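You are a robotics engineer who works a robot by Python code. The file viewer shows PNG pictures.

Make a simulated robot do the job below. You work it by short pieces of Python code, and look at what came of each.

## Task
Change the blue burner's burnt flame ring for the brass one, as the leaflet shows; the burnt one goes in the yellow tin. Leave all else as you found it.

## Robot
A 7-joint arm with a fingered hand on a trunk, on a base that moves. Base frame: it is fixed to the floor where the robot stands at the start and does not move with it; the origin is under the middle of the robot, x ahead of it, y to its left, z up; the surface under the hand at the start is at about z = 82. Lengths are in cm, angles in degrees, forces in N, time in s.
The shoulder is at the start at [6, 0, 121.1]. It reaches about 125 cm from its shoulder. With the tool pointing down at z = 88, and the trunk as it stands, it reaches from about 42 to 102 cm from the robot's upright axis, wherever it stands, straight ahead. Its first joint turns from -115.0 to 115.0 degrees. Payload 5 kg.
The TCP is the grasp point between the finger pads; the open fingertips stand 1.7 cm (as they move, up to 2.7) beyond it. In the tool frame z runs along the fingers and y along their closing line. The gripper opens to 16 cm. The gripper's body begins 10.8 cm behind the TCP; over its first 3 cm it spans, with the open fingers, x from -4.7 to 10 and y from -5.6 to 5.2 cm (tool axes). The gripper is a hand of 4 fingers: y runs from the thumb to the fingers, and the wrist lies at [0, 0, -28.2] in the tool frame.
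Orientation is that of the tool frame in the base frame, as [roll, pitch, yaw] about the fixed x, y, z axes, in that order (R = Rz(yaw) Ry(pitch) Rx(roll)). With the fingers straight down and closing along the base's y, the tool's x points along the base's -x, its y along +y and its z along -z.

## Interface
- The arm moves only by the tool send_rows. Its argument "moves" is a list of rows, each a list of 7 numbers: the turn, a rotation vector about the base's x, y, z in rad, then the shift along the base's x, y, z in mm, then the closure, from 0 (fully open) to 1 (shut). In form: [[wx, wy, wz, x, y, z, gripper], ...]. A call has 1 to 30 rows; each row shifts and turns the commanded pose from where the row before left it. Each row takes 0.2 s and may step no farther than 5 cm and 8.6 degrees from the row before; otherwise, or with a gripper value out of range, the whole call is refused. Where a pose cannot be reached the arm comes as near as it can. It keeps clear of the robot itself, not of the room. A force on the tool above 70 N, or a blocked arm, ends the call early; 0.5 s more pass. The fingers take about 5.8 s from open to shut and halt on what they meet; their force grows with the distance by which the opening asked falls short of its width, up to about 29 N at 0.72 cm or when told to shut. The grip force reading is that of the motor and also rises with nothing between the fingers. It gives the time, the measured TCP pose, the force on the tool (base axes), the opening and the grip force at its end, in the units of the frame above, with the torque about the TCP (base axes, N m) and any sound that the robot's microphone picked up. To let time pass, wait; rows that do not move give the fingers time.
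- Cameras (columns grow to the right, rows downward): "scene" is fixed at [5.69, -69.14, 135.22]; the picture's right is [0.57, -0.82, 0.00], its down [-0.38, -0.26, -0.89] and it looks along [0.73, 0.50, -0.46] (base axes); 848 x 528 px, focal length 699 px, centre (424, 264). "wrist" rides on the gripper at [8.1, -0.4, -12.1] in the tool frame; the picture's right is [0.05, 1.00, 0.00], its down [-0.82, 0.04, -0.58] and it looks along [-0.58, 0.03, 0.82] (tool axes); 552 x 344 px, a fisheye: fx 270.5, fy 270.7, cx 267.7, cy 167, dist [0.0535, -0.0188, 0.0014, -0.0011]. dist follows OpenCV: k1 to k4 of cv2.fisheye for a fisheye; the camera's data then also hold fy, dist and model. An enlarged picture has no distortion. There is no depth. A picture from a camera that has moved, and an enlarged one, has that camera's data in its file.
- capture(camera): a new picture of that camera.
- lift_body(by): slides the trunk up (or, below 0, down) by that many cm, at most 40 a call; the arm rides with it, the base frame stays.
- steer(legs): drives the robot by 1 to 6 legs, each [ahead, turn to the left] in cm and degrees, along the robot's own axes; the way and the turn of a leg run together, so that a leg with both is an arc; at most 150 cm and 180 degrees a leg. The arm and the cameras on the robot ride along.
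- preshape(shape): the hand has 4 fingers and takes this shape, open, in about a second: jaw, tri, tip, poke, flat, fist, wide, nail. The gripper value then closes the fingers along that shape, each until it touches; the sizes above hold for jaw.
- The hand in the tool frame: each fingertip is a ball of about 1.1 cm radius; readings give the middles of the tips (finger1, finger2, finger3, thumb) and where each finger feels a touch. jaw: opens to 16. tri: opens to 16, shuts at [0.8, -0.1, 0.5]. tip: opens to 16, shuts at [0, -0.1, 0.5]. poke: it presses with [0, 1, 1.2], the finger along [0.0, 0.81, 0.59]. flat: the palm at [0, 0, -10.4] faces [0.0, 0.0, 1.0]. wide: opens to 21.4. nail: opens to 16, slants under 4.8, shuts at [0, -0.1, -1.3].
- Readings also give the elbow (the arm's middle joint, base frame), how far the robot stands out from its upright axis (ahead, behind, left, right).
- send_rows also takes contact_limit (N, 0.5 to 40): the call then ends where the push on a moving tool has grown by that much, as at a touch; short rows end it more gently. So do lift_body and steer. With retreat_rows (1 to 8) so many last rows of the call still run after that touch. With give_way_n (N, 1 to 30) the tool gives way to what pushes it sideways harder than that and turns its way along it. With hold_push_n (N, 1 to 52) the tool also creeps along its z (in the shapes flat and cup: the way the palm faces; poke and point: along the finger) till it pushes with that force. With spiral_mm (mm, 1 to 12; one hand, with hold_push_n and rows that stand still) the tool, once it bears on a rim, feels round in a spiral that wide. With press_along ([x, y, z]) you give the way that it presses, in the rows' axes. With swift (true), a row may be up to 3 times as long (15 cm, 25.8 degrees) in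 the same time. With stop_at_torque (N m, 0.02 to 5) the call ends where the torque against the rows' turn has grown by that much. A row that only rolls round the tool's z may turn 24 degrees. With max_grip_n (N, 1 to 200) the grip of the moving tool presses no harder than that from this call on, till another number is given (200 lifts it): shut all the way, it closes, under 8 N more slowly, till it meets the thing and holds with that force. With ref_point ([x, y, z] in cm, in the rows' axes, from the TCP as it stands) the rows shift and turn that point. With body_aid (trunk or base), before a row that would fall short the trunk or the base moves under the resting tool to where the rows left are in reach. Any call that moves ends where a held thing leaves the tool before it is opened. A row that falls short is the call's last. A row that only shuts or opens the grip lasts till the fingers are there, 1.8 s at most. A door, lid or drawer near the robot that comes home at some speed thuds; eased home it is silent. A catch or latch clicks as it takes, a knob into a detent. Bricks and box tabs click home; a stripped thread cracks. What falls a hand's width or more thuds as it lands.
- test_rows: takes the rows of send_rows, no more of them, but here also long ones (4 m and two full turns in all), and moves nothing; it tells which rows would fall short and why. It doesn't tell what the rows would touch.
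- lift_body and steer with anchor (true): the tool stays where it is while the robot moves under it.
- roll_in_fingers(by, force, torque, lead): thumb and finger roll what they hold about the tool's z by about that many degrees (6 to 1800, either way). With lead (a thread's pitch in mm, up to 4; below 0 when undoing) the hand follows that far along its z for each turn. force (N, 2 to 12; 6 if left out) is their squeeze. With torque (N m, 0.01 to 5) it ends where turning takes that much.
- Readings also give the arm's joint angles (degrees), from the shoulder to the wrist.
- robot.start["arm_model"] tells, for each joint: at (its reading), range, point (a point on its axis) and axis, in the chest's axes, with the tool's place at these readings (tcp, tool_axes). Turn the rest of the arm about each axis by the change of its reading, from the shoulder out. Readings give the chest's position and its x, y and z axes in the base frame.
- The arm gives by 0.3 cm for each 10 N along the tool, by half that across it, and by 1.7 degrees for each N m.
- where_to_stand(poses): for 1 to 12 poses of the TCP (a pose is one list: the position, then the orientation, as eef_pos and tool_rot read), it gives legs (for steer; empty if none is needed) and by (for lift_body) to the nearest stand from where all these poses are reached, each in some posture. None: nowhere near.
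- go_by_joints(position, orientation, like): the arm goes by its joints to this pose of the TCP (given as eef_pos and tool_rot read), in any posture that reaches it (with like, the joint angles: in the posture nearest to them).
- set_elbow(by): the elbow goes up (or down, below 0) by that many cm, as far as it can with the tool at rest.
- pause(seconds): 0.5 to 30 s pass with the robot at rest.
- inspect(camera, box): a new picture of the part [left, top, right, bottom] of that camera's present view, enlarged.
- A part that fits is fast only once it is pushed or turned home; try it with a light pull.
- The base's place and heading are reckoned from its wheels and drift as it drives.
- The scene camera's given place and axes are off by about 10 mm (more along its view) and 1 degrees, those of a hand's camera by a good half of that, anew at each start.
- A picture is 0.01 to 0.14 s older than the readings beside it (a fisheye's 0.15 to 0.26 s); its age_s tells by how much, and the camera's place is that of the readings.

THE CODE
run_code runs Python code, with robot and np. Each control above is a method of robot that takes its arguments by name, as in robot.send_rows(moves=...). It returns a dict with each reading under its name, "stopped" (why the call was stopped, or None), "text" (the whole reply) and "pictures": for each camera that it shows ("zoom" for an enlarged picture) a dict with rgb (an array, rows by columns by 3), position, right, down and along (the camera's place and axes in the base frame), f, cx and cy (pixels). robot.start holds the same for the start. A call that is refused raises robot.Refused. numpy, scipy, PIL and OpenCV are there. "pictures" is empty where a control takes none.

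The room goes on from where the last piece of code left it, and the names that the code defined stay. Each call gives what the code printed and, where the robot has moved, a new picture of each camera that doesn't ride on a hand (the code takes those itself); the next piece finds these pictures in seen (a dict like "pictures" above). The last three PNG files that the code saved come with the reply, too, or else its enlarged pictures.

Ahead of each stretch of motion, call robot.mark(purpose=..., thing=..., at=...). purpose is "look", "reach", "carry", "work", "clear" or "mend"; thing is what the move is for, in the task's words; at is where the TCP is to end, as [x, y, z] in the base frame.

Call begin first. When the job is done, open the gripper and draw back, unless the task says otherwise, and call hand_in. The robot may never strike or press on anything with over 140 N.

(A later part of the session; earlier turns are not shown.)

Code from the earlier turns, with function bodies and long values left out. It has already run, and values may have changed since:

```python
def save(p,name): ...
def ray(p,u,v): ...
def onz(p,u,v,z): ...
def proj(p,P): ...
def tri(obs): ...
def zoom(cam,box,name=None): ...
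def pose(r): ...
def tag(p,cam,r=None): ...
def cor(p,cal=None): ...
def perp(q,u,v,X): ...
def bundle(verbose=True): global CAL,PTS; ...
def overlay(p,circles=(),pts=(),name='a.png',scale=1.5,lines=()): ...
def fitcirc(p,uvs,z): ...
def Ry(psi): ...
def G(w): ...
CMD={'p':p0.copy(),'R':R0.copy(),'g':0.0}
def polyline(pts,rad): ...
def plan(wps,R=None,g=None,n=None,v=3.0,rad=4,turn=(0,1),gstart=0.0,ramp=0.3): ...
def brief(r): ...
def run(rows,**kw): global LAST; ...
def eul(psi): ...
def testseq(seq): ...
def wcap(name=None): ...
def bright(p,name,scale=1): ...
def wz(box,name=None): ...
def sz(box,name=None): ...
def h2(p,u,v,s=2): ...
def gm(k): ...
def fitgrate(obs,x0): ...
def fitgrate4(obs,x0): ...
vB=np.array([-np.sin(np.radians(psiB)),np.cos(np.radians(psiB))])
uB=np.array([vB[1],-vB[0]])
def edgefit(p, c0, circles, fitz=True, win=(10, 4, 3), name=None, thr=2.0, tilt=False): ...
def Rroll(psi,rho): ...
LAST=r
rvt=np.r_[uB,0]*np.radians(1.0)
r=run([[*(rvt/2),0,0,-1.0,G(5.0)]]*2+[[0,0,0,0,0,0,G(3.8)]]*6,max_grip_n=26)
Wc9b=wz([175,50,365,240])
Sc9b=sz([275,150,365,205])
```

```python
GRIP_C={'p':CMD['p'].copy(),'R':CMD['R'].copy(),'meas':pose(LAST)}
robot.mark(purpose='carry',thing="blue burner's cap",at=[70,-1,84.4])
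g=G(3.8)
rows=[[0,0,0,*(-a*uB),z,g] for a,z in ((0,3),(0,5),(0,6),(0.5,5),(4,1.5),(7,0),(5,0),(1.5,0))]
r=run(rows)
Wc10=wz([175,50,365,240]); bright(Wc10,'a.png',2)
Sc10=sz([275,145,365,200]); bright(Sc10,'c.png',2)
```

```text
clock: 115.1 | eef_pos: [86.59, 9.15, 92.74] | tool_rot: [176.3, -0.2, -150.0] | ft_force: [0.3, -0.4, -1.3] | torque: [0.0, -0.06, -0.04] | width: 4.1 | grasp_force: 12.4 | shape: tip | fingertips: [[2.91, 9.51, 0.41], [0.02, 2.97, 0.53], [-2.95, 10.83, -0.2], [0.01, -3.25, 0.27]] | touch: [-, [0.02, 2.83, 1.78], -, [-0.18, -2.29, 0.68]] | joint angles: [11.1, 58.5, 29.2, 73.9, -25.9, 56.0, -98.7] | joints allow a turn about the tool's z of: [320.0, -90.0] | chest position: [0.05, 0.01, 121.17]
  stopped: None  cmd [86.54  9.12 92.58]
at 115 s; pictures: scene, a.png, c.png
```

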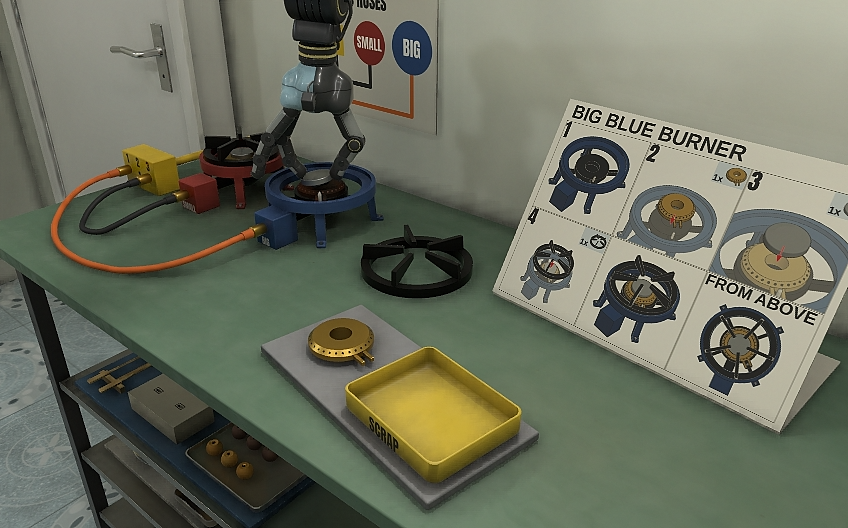

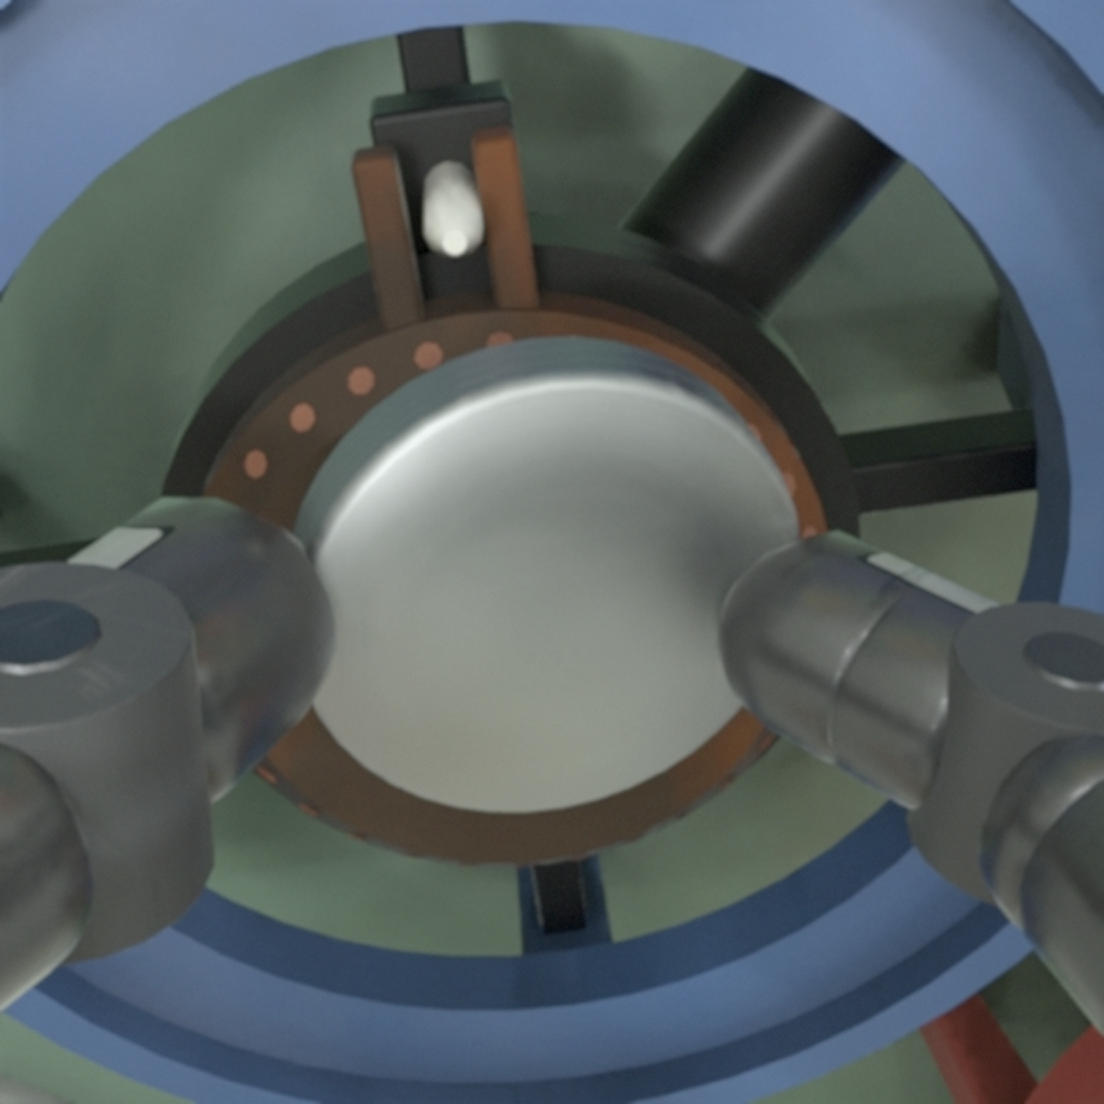

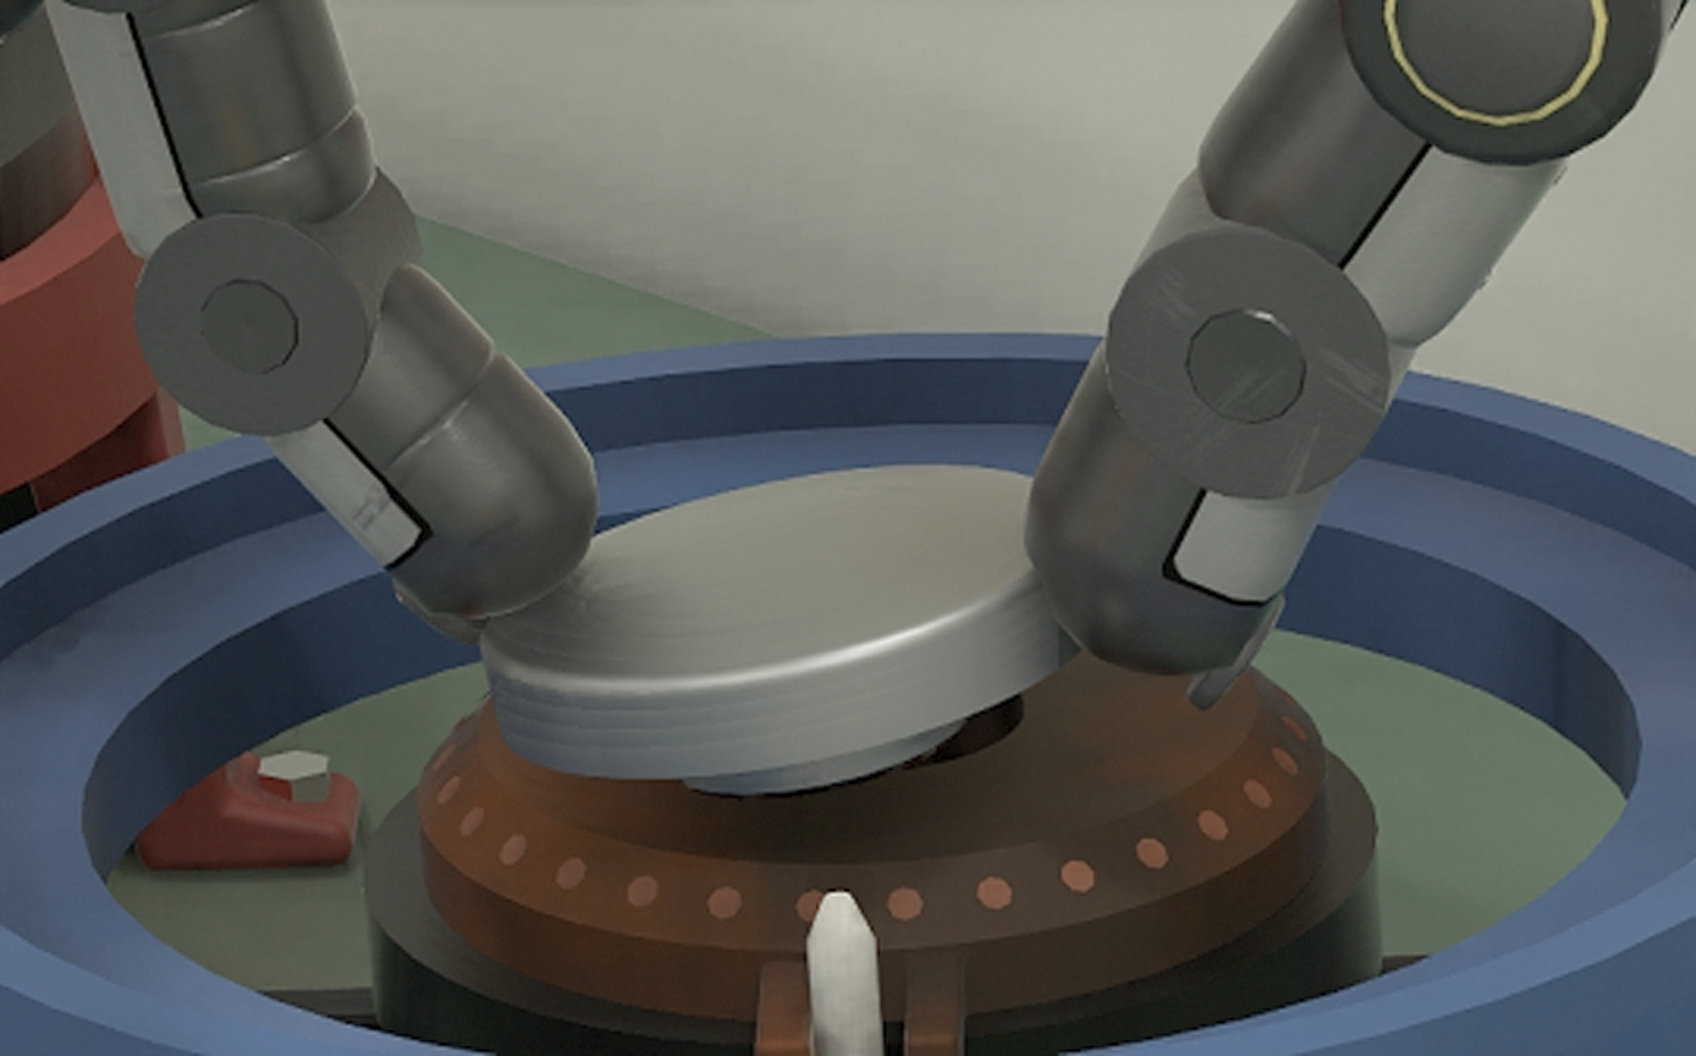

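```python
robot.mark(purpose='mend',thing="blue burner's cap",at=[86.5,9.3,91.55])
r=run([[0,0,0,-.3,.5,-1.5,G(3.9)],[0,0,0,-.3,.5,-1.5,G(4.4)],[0,0,0,-.3,.5,-1.0,G(5.0)],[0,0,0,-.2,.3,-1.0,G(5.7)],[0,0,0,0,0,-0.5,G(6.3)],[0,0,0,0,0,0,G(6.3)]])
```

```text
clock: 117.2 | eef_pos: [86.45, 9.39, 92.13] | tool_rot: [176.2, -0.2, -150.0] | ft_force: [-0.5, -0.2, 0.0] | torque: [-0.01, -0.01, 0.02] | width: 6.33 | grasp_force: 0.0 | shape: tip | fingertips: [[2.96, 12.42, -1.49], [-0.04, 4.35, 0.72], [-2.93, 12.01, -1.11], [0.04, -4.42, 0.36]] | joint angles: [10.9, 58.8, 29.0, 74.1, -26.0, 55.5, -98.6] | joints allow a turn about the tool's z of: [320.0, -90.0] | chest position: [0.04, 0.0, 121.17]
  stopped: None  cmd [86.43  9.3  92.03]
at 117 s; pictures: scene
```

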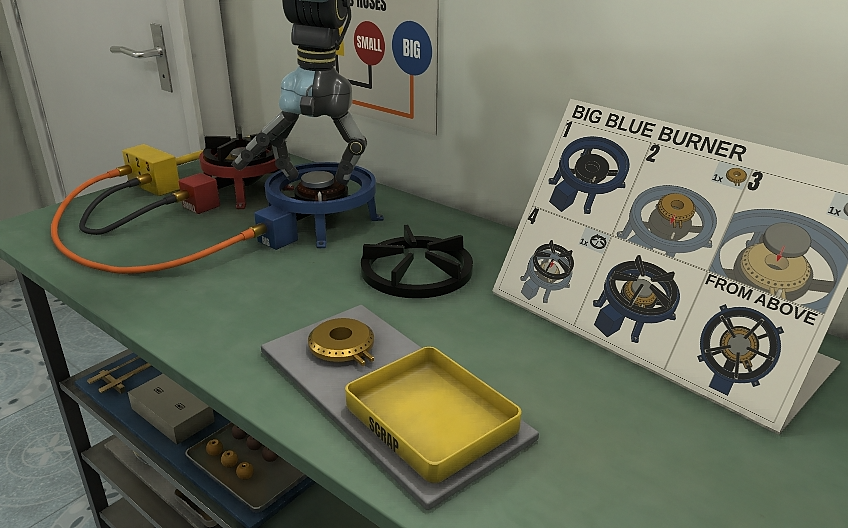

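```python
Wc11=wz([175,50,365,240]); bright(Wc11,'a.png',2)
Sc11=sz([275,145,365,200]); bright(Sc11,'c.png',2)
cc=edgefit(Wc11,[86.6,9.3,91.55],[(0,2.76,-30,80),(0,2.7,180,270)],win=(14,4,3),name='b.png')
```

```text
fit [86.61  9.23 91.63] tilt [0. 0.] n 63 med 0.005 tool [-0.06 -0.25  0.49]
at 117 s; pictures: a.png, c.png, b.png
```

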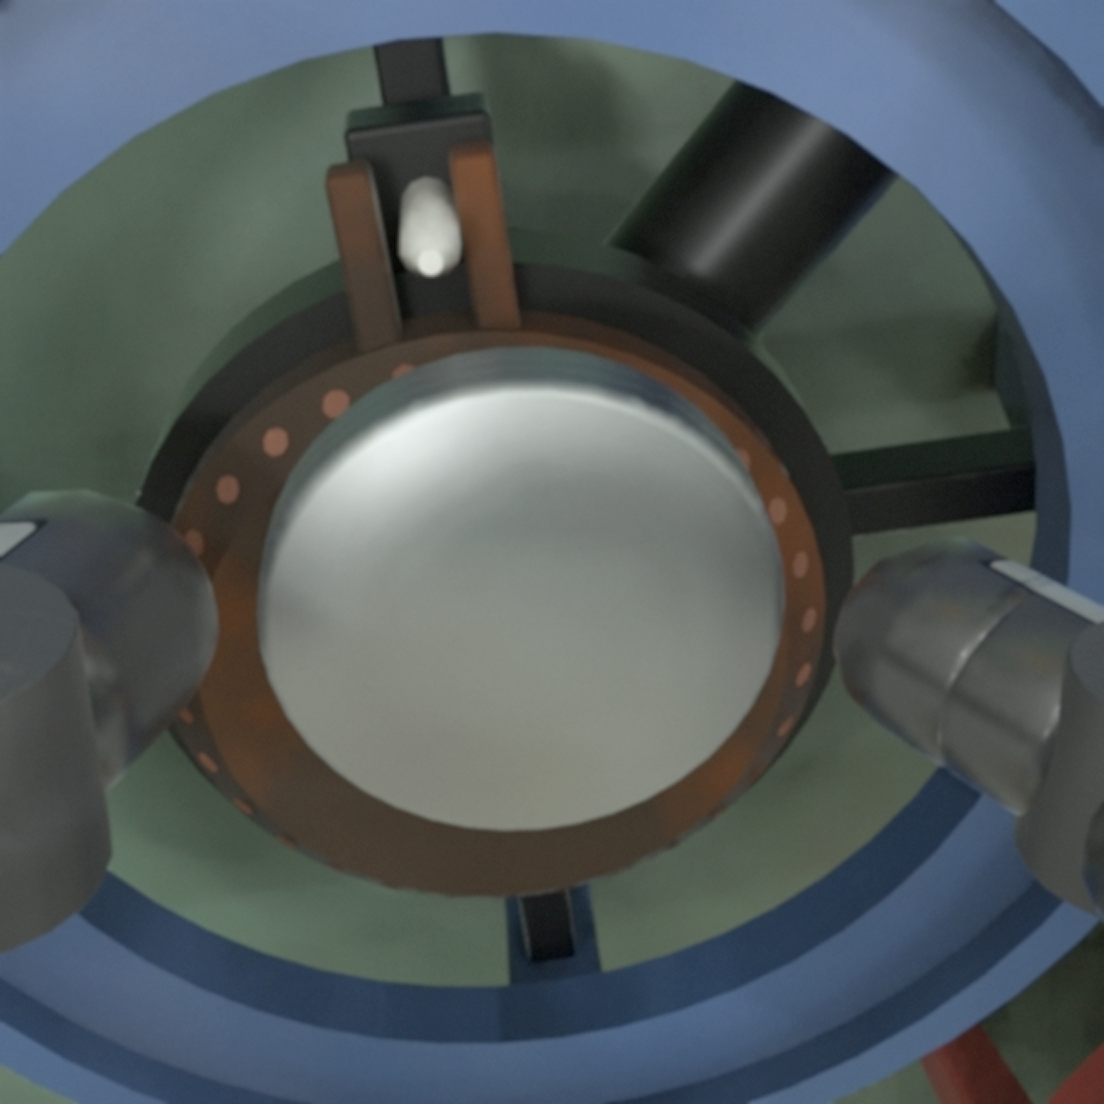

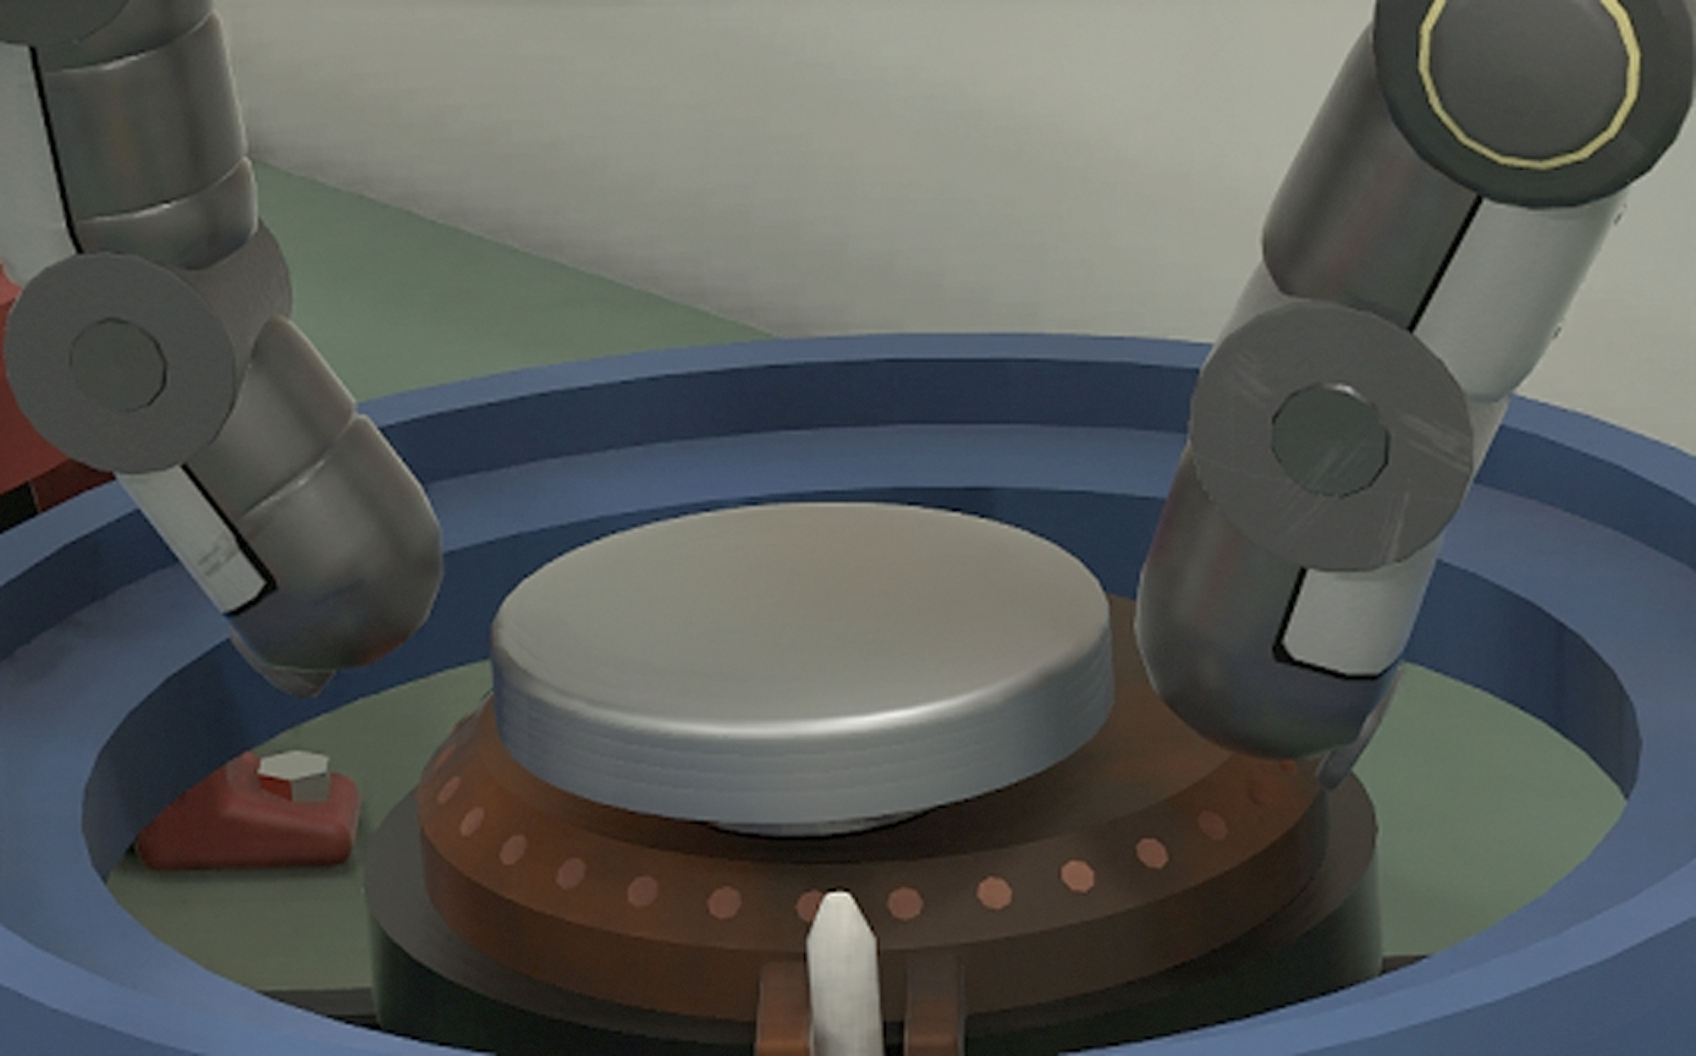

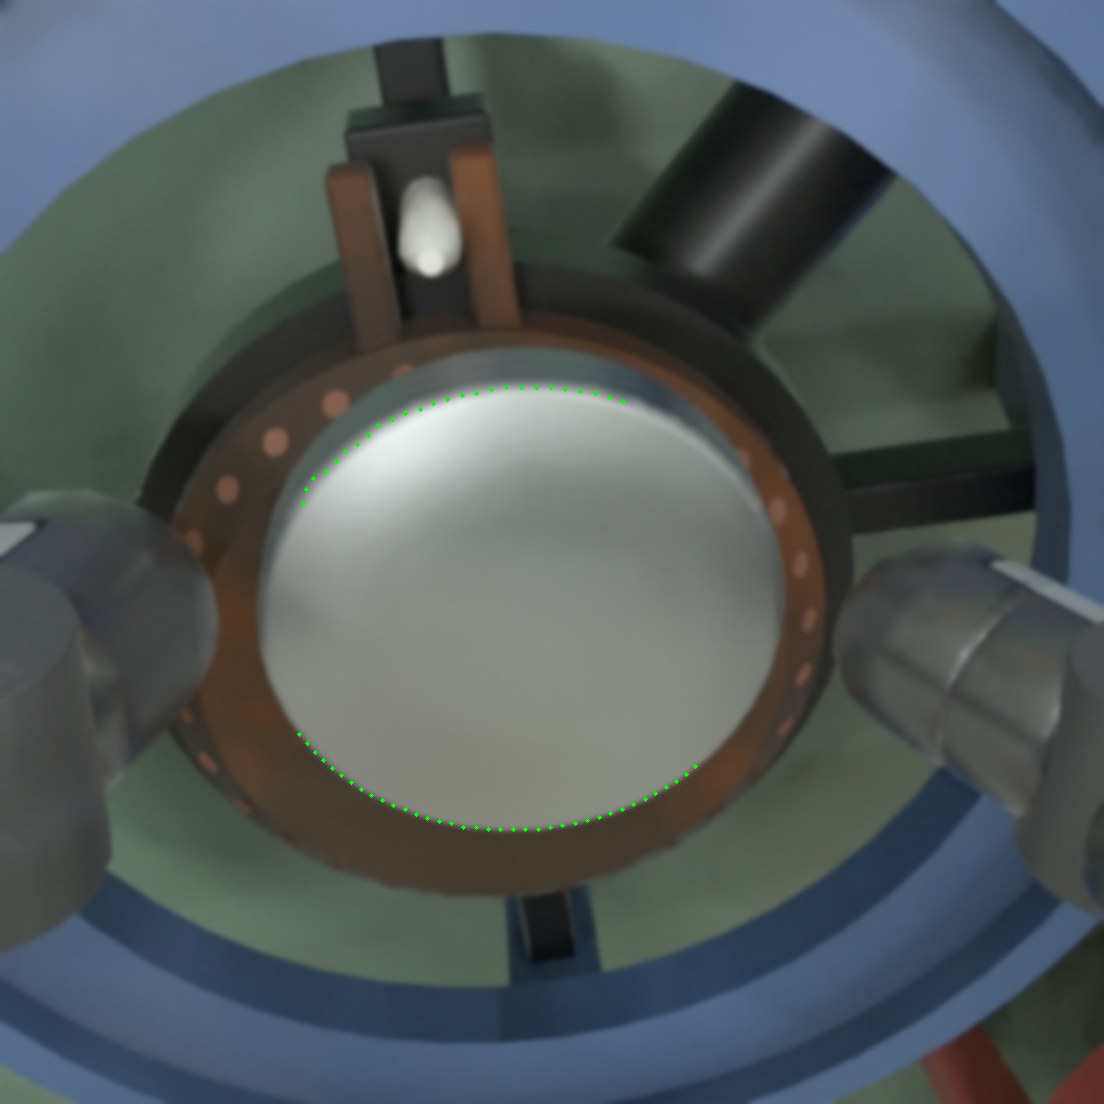

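```python
P=CMD['p']+np.r_[-0.1*vB+0.06*uB,-0.62]
r=run(plan([P],Rroll(30,2.3),G(6.0),n=4),contact_limit=4)
r=run([[0,0,0,0,0,0,G(4.0)]]*4,max_grip_n=18)
Wc12=wz([175,50,365,240]); 
cc=edgefit(Wc12,[86.6,9.23,91.6],[(0,2.76,-30,80),(0,2.7,180,270)],name='b.png')
Sc12=sz([275,145,365,200]); bright(Sc12,'c.png',1)
```

```text
clock: 118.5 | eef_pos: [86.69, 9.21, 91.5] | tool_rot: [177.4, -0.2, -150.0] | ft_force: [0.6, -0.1, -0.1] | torque: [0.01, 0.02, 0.01] | width: 5.91 | grasp_force: 0.0 | shape: tip | fingertips: [[2.93, 12.51, -1.45], [0.04, 3.98, 0.65], [-2.98, 12.49, -1.5], [0.05, -4.32, 0.46]] | joint angles: [10.2, 58.9, 28.2, 74.3, -26.9, 54.5, -97.8] | joints allow a turn about the tool's z of: [320.0, -90.0] | chest position: [0.03, 0.0, 121.17]
  stopped: None  cmd [86.53  9.24 91.41]
clock: 120.4 | eef_pos: [86.69, 9.22, 91.47] | tool_rot: [177.4, -0.3, -150.1] | ft_force: [-0.5, -0.1, 0.2] | mean force: [-0.3, 0.13, -0.27] | torque: [0.01, 0.01, 0.03] | width: 4.77 | grasp_force: 18.1 | shape: tip | fingertips: [[2.98, 10.07, 0.23], [-0.02, 3.46, 0.64], [-2.97, 9.99, 0.28], [-0.04, -3.64, 0.44]] | touch: [-, [0.07, 2.65, 0.7], -, [-0.07, -2.69, 0.61]] | joint angles: [10.2, 58.9, 28.2, 74.3, -26.8, 54.5, -97.8] | joints allow a turn about the tool's z of: [320.0, -90.0] | chest position: [0.04, 0.0, 121.17]
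  stopped: None  cmd [86.53  9.24 91.41]
fit [86.63  9.08 91.63] tilt [0. 0.] n 63 med 0.007 tool [ 0.13 -0.08 -0.17]
at 120 s; pictures: scene, b.png, c.png
```

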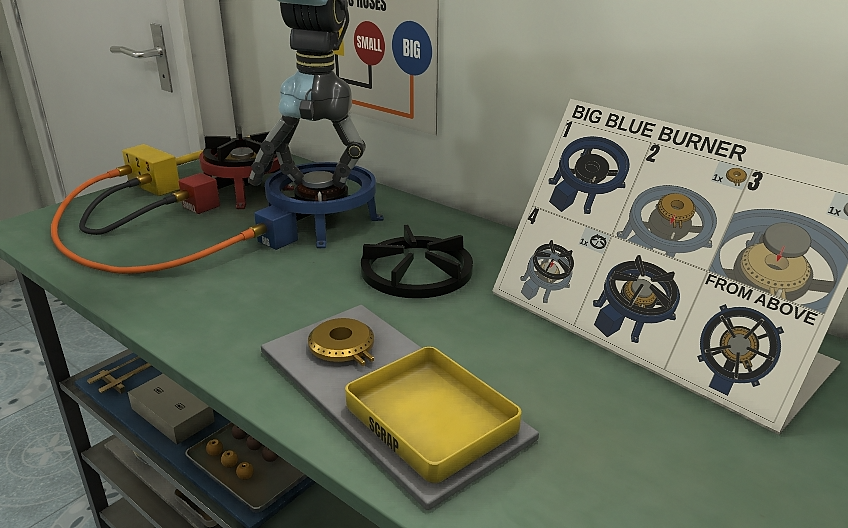

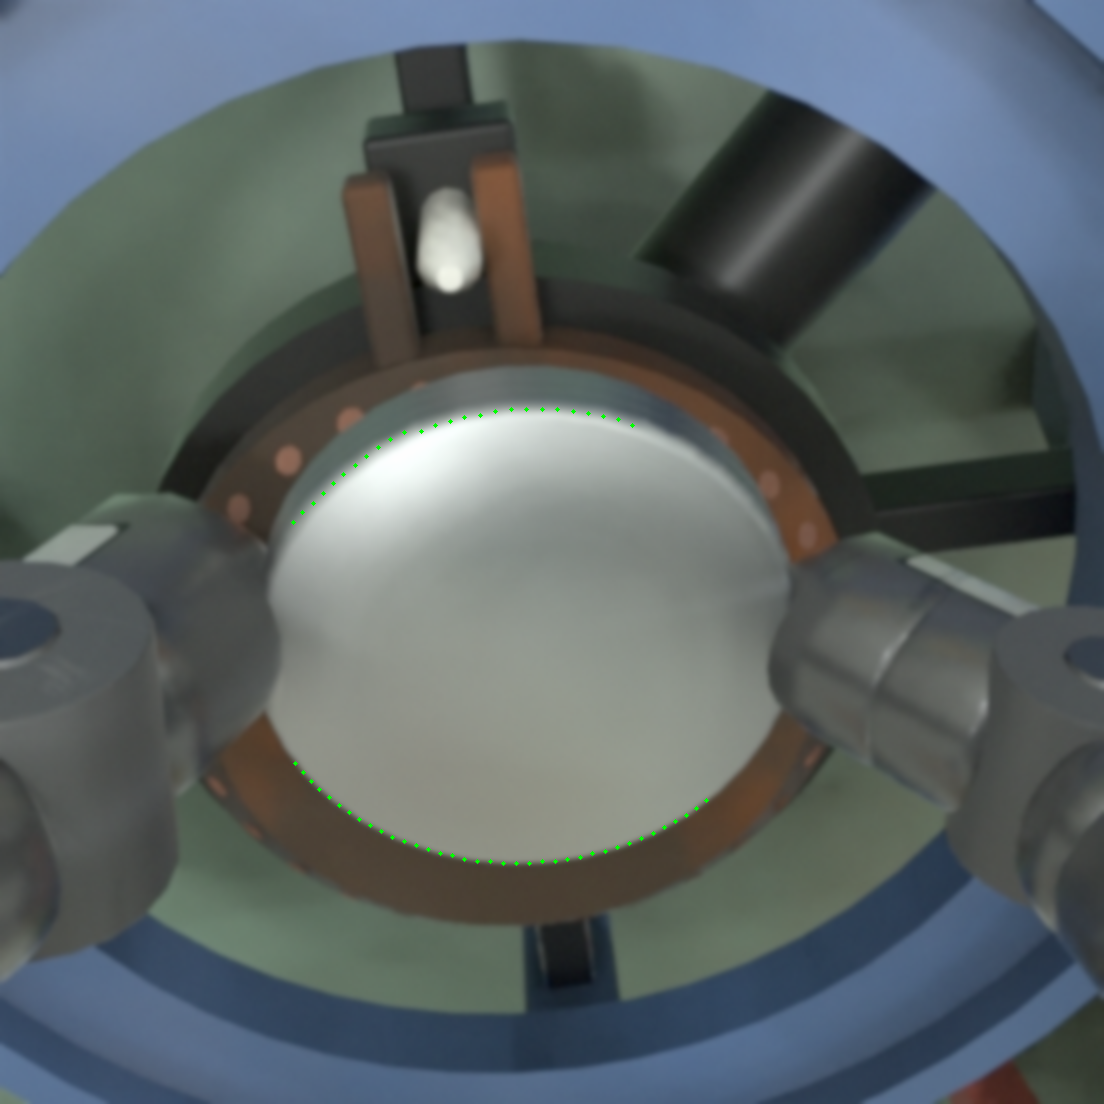

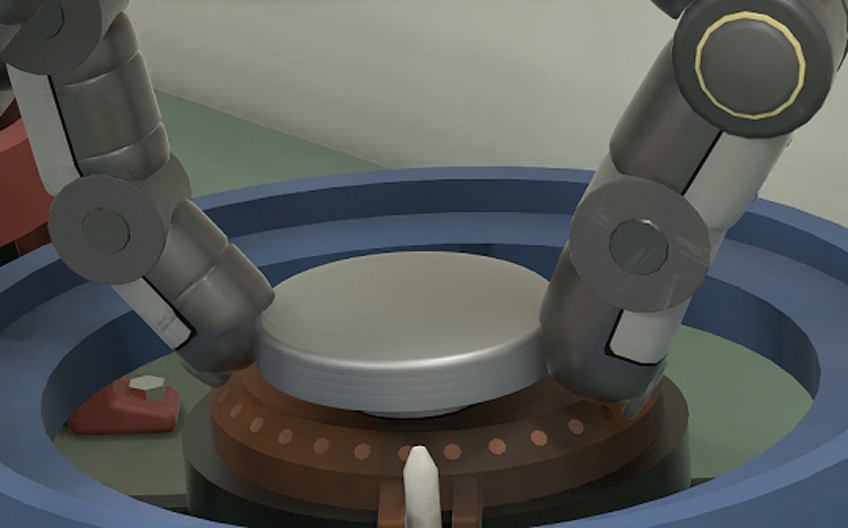

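```python
robot.mark(purpose='carry',thing="blue burner's cap",at=[69,-2.5,83.9])
P=CMD['p'].copy()
r=run(plan([P+[0,0,3.0],[69,-2.5,94.4],[69,-2.5,84.7]],n=22,rad=2.6))
if not r['stopped']:
    r=run([[0,0,0,0,0,-1.3,CMD['g']]]*12,contact_limit=3)
Wc13=wz([175,50,365,240]); bright(Wc13,'b.png',1)
Sc13=sz([250,220,400,310],'c.png')
```

```text
clock: 125.1 | eef_pos: [69.11, -2.54, 84.71] | tool_rot: [177.4, -0.3, -150.1] | ft_force: [0.4, -0.9, -2.8] | torque: [0.03, 0.04, -0.01] | width: 4.77 | grasp_force: 17.9 | shape: tip | fingertips: [[2.94, 9.75, 0.37], [-0.02, 3.46, 0.64], [-2.93, 9.44, 0.4], [-0.04, -3.64, 0.44]] | touch: [-, [-0.01, 2.73, 0.72], -, [0.05, -2.77, 0.54]] | joint angles: [21.6, 49.8, 23.8, 106.5, -31.3, 31.9, -97.8] | joints allow a turn about the tool's z of: [350.0, -100.0] | chest position: [0.06, -0.01, 121.17]
  stopped: None  cmd [69.  -2.5 84.7]
clock: 127.1 | eef_pos: [69.1, -2.44, 83.93] | tool_rot: [177.4, -0.3, -150.1] | ft_force: [0.2, -0.3, -1.4] | torque: [-0.04, 0.01, -0.03] | width: 4.77 | grasp_force: 17.9 | shape: tip | fingertips: [[2.94, 9.75, 0.37], [-0.02, 3.46, 0.64], [-2.93, 9.44, 0.4], [-0.04, -3.64, 0.44]] | touch: [-, [-0.01, 2.66, 0.7], -, [-0.16, -2.73, 0.61]] | joint angles: [21.2, 50.4, 23.4, 106.4, -31.6, 31.3, -97.5] | joints allow a turn about the tool's z of: [350.0, -100.0] | chest position: [0.04, 0.0, 121.17] | stopped in row 8: the force on the tool changed by as much as was asked; the commanded pose now lies on the row's line, as far along as the tool got
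  stopped: stopped in row 8: the force on the tool changed by as much as was asked; the commanded pose now lies on the row's line, as far along as the tool got  cmd [69.1  -2.44 83.93]
at 127 s; pictures: scene, b.png, c.png
```

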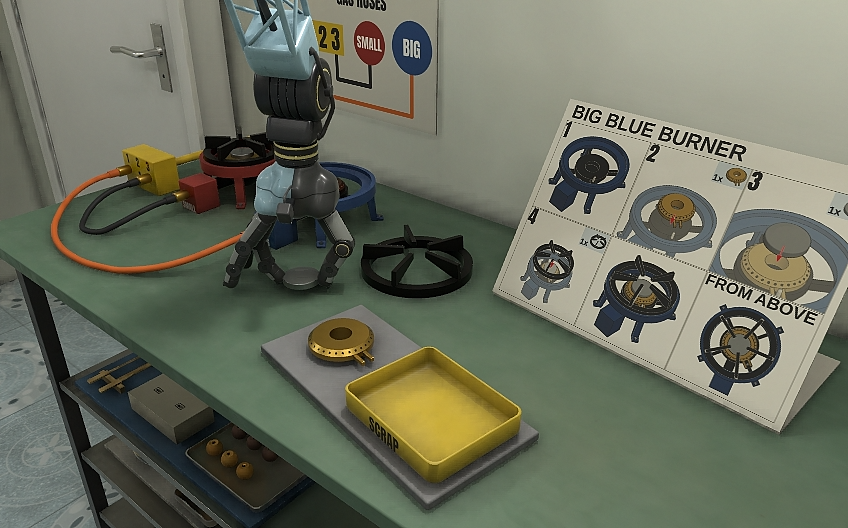

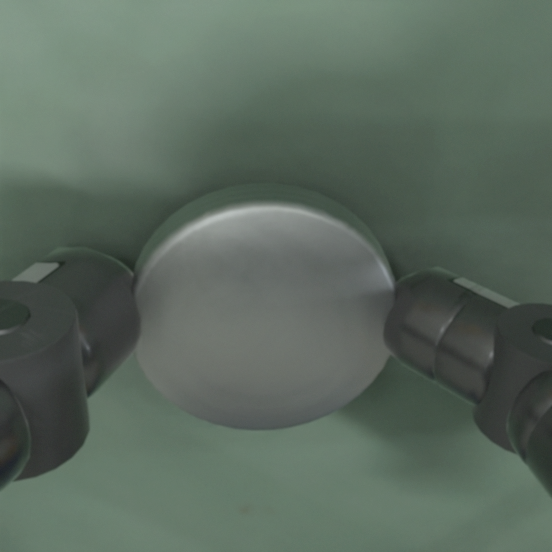

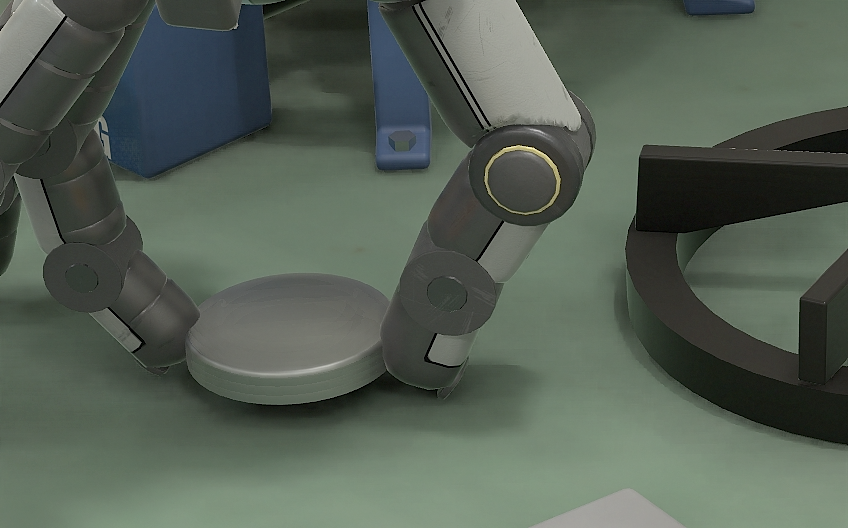

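```python
CMD['p']=np.array([69,-2.5,83.93]); CMD['R']=Rroll(30,2.3)
robot.mark(purpose='clear',thing="blue burner's cap",at=[69,-2.5,90])
r=run([[0,0,0,0,0,-0.5,G(4.6)],[0,0,0,0,0,0,G(6.6)]])
SET_C={'p':CMD['p'].copy(),'meas':pose(LAST)}
Wc14=wz([175,50,365,240])
robot.mark(purpose='reach',thing="burnt flame ring",at=[88.2,10.0,89.8])
r=run(plan([[69,-2.5,94.0],[88.15,9.9,94.5],[88.15,9.9,92.2]],Rroll(30,0.5),G(8.7),n=20,rad=3))
```

```text
clock: 129.0 | eef_pos: [69.12, -2.44, 83.93] | tool_rot: [177.4, -0.3, -150.1] | ft_force: [-0.2, 0.2, 0.5] | torque: [-0.03, -0.07, -0.01] | width: 7.1 | grasp_force: 0.0 | shape: tip | fingertips: [[3.03, 12.46, -1.5], [0.01, 4.43, 0.6], [-2.96, 12.38, -1.44], [-0.07, -4.96, 0.32]] | touch: [-, -, -, [-0.57, -5.75, 1.78]] | joint angles: [21.2, 50.4, 23.4, 106.4, -31.6, 31.3, -97.5] | joints allow a turn about the tool's z of: [350.0, -100.0] | chest position: [0.03, -0.01, 121.17]
  stopped: None  cmd [69.   -2.5  83.88]
clock: 133.7 | eef_pos: [88.12, 9.87, 92.2] | tool_rot: [179.1, 0.1, -150.0] | ft_force: [0.6, 0.4, -1.9] | torque: [0.02, 0.02, 0.0] | width: 8.63 | grasp_force: 0.0 | shape: tip | fingertips: [[3.03, 12.46, -1.5], [0.03, 5.41, 0.63], [-3.01, 12.2, -1.31], [-0.07, -5.75, 0.39]] | joint angles: [8.4, 59.3, 27.2, 71.8, -27.5, 55.5, -97.2] | joints allow a turn about the tool's z of: [310.0, -90.0] | chest position: [0.04, 0.0, 121.17]
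  stopped: None  cmd [88.15  9.9  92.2 ]
at 134 s; pictures: scene, 205_zoom.png
```

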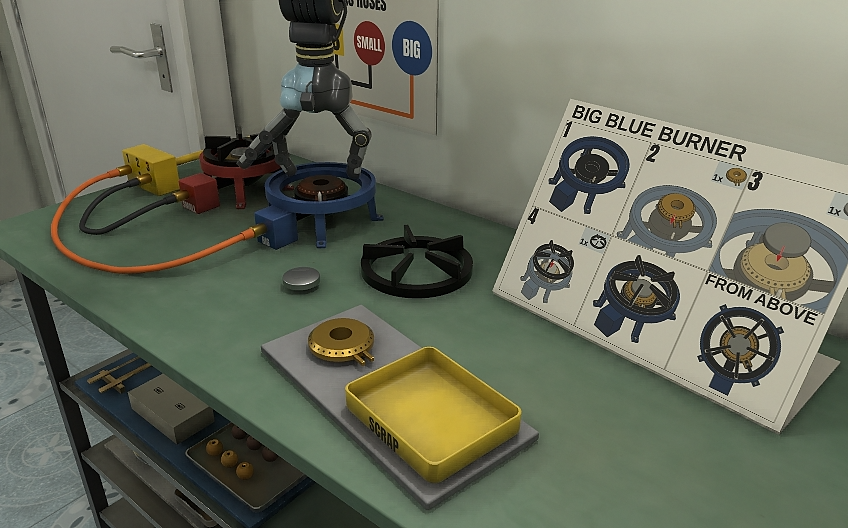

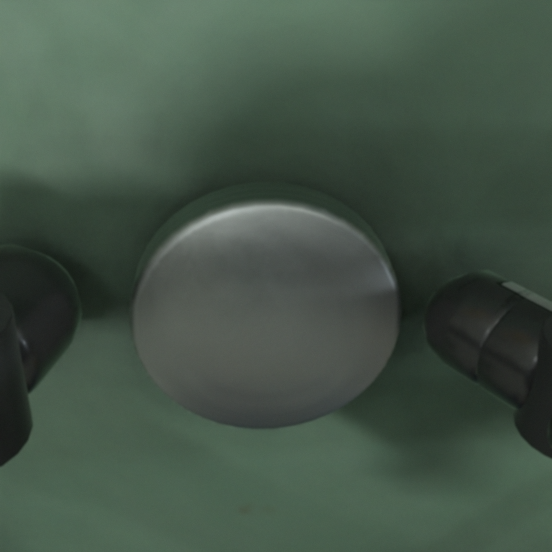

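```python
RING=[(0,4.15,140,205),(0,4.15,240,300),(0.6,1.43,0,360),(0.6,3.57,150,300)]
BURN=[(0,7.1,150,205),(0,7.1,235,290),(0,7.1,-10,70),(-.82,4.64,140,170),(-.82,4.64,260,290)]
Wr0=wz([160,30,380,240]); bright(Wr0,'a.png',2)
cr=edgefit(Wr0,[88.2,9.95,89.3],RING,win=(8,4,3),name='b.png')
cb=edgefit(Wr0,[88.2,9.95,89.4],BURN)
Sr0=sz([255,145,385,215]); bright(Sr0,'c.png',1)
```

```text
fit [88.25  9.98 89.27] tilt [0. 0.] n 195 med 0.009 tool [-0.17 -0.01  2.93]
fit [88.19  9.98 89.41] tilt [0. 0.] n 84 med 0.006 tool [-0.11  0.02  2.79]
at 134 s; pictures: a.png, b.png, c.png
```

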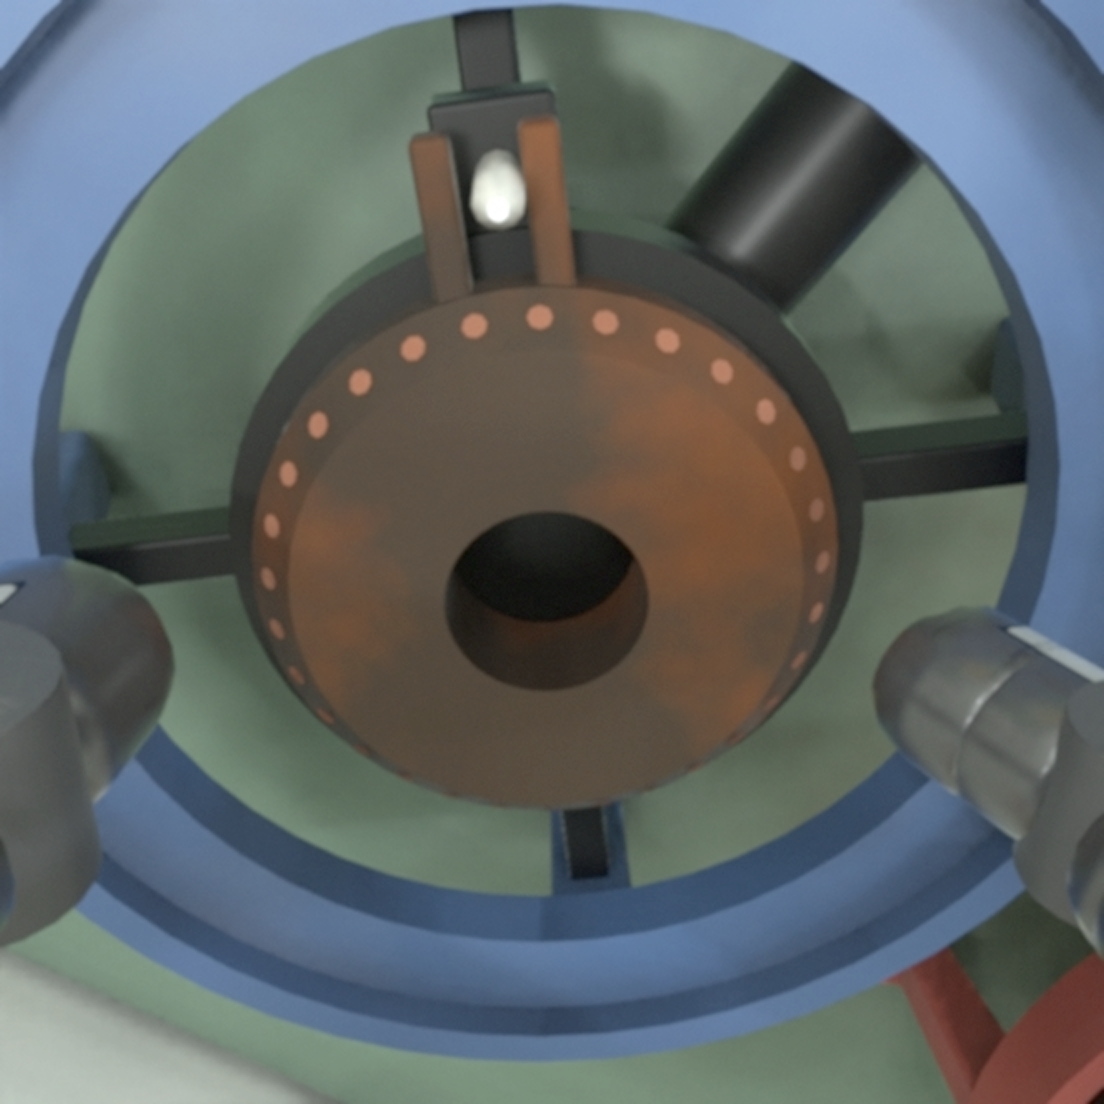

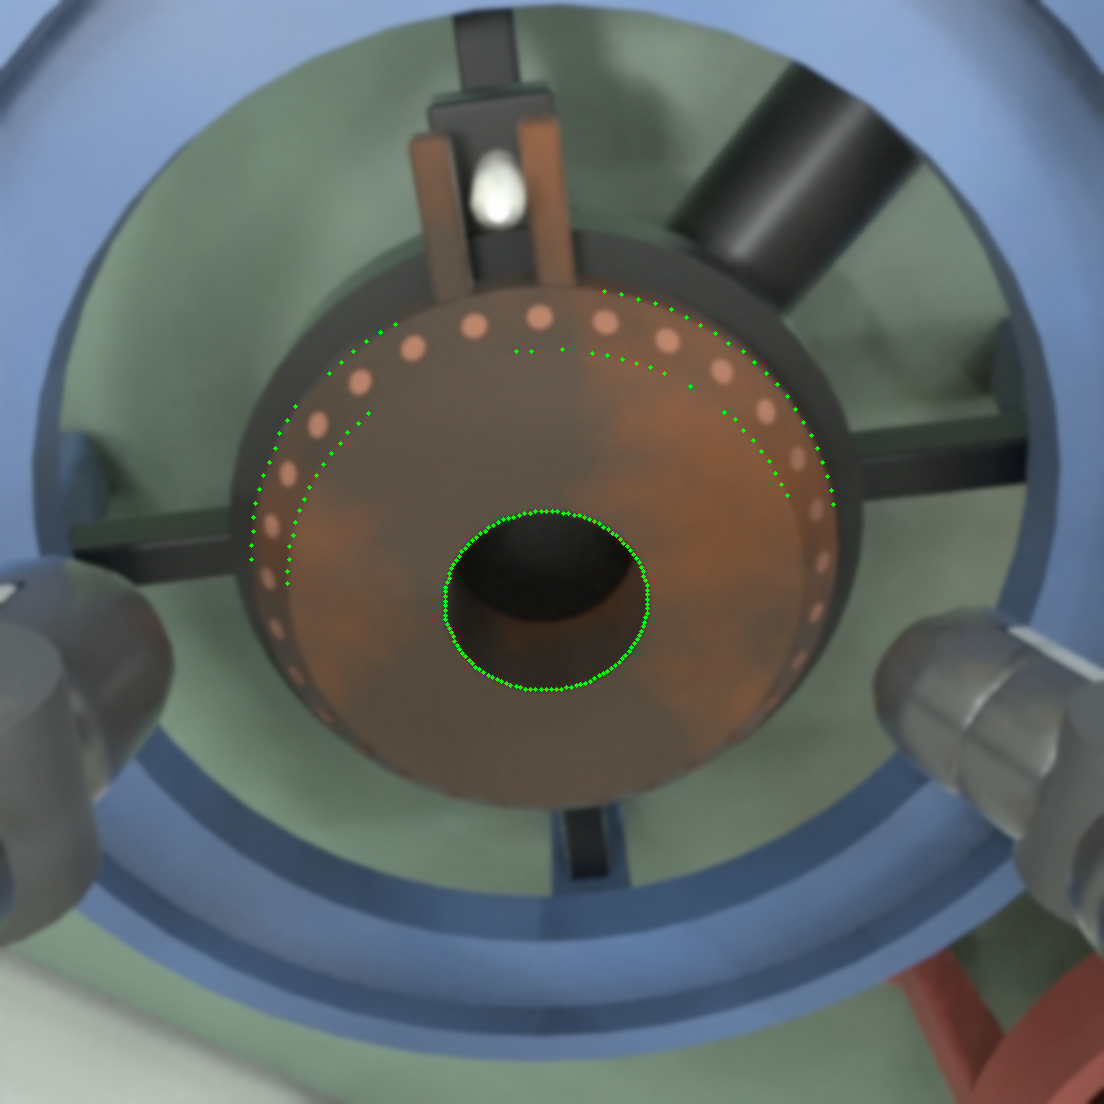

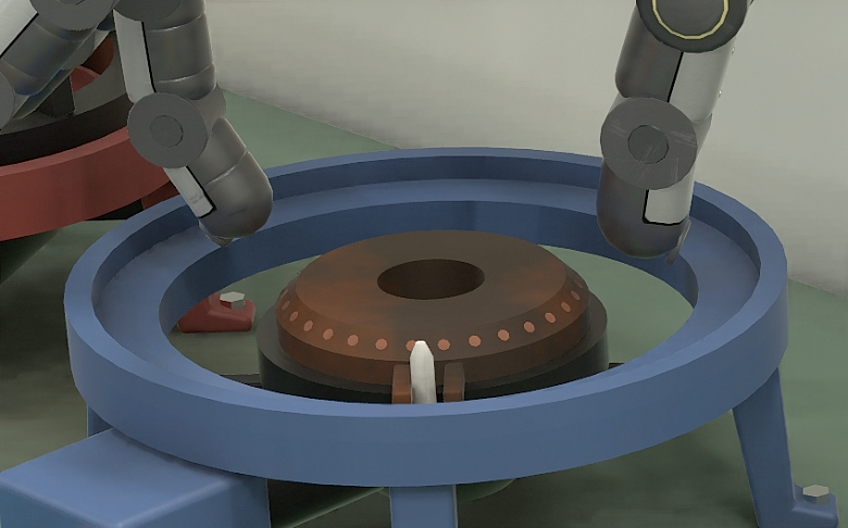

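```python
P=CMD['p']+[0.0,0.22,0]
rows=plan([[P[0],P[1],91.3],[P[0],P[1],90.15]],g=G(8.7),n=6,rad=.5)+[[0,0,0,0,0,-1.0,G(8.7)]]*7
r=run(rows,contact_limit=5)
Wr1=wz([160,50,380,260]); bright(Wr1,'a.png',2)
cr=edgefit(Wr1,[88.2,9.95,89.3],RING,win=(8,4,3))
Sr1=sz([255,150,385,220]); bright(Sr1,'c.png',2)
```

```text
clock: 136.5 | eef_pos: [88.32, 10.07, 89.57] | tool_rot: [179.2, 0.1, -150.0] | ft_force: [0.5, 1.1, 0.3] | torque: [-0.03, 0.0, 0.03] | width: 8.63 | grasp_force: 0.1 | shape: tip | fingertips: [[3.03, 12.46, -1.5], [0.03, 5.41, 0.63], [-3.01, 12.2, -1.31], [-0.07, -5.75, 0.39]] | joint angles: [7.9, 61.2, 26.6, 71.4, -28.0, 53.9, -96.8] | joints allow a turn about the tool's z of: [310.0, -90.0] | chest position: [0.05, 0.0, 121.17]
  stopped: None  cmd [88.15 10.12 89.45]
fit [88.35 10.11 89.17] tilt [0. 0.] n 182 med 0.011 tool [-0.04  0.01  0.4 ]
at 137 s; pictures: scene, a.png, c.png
```

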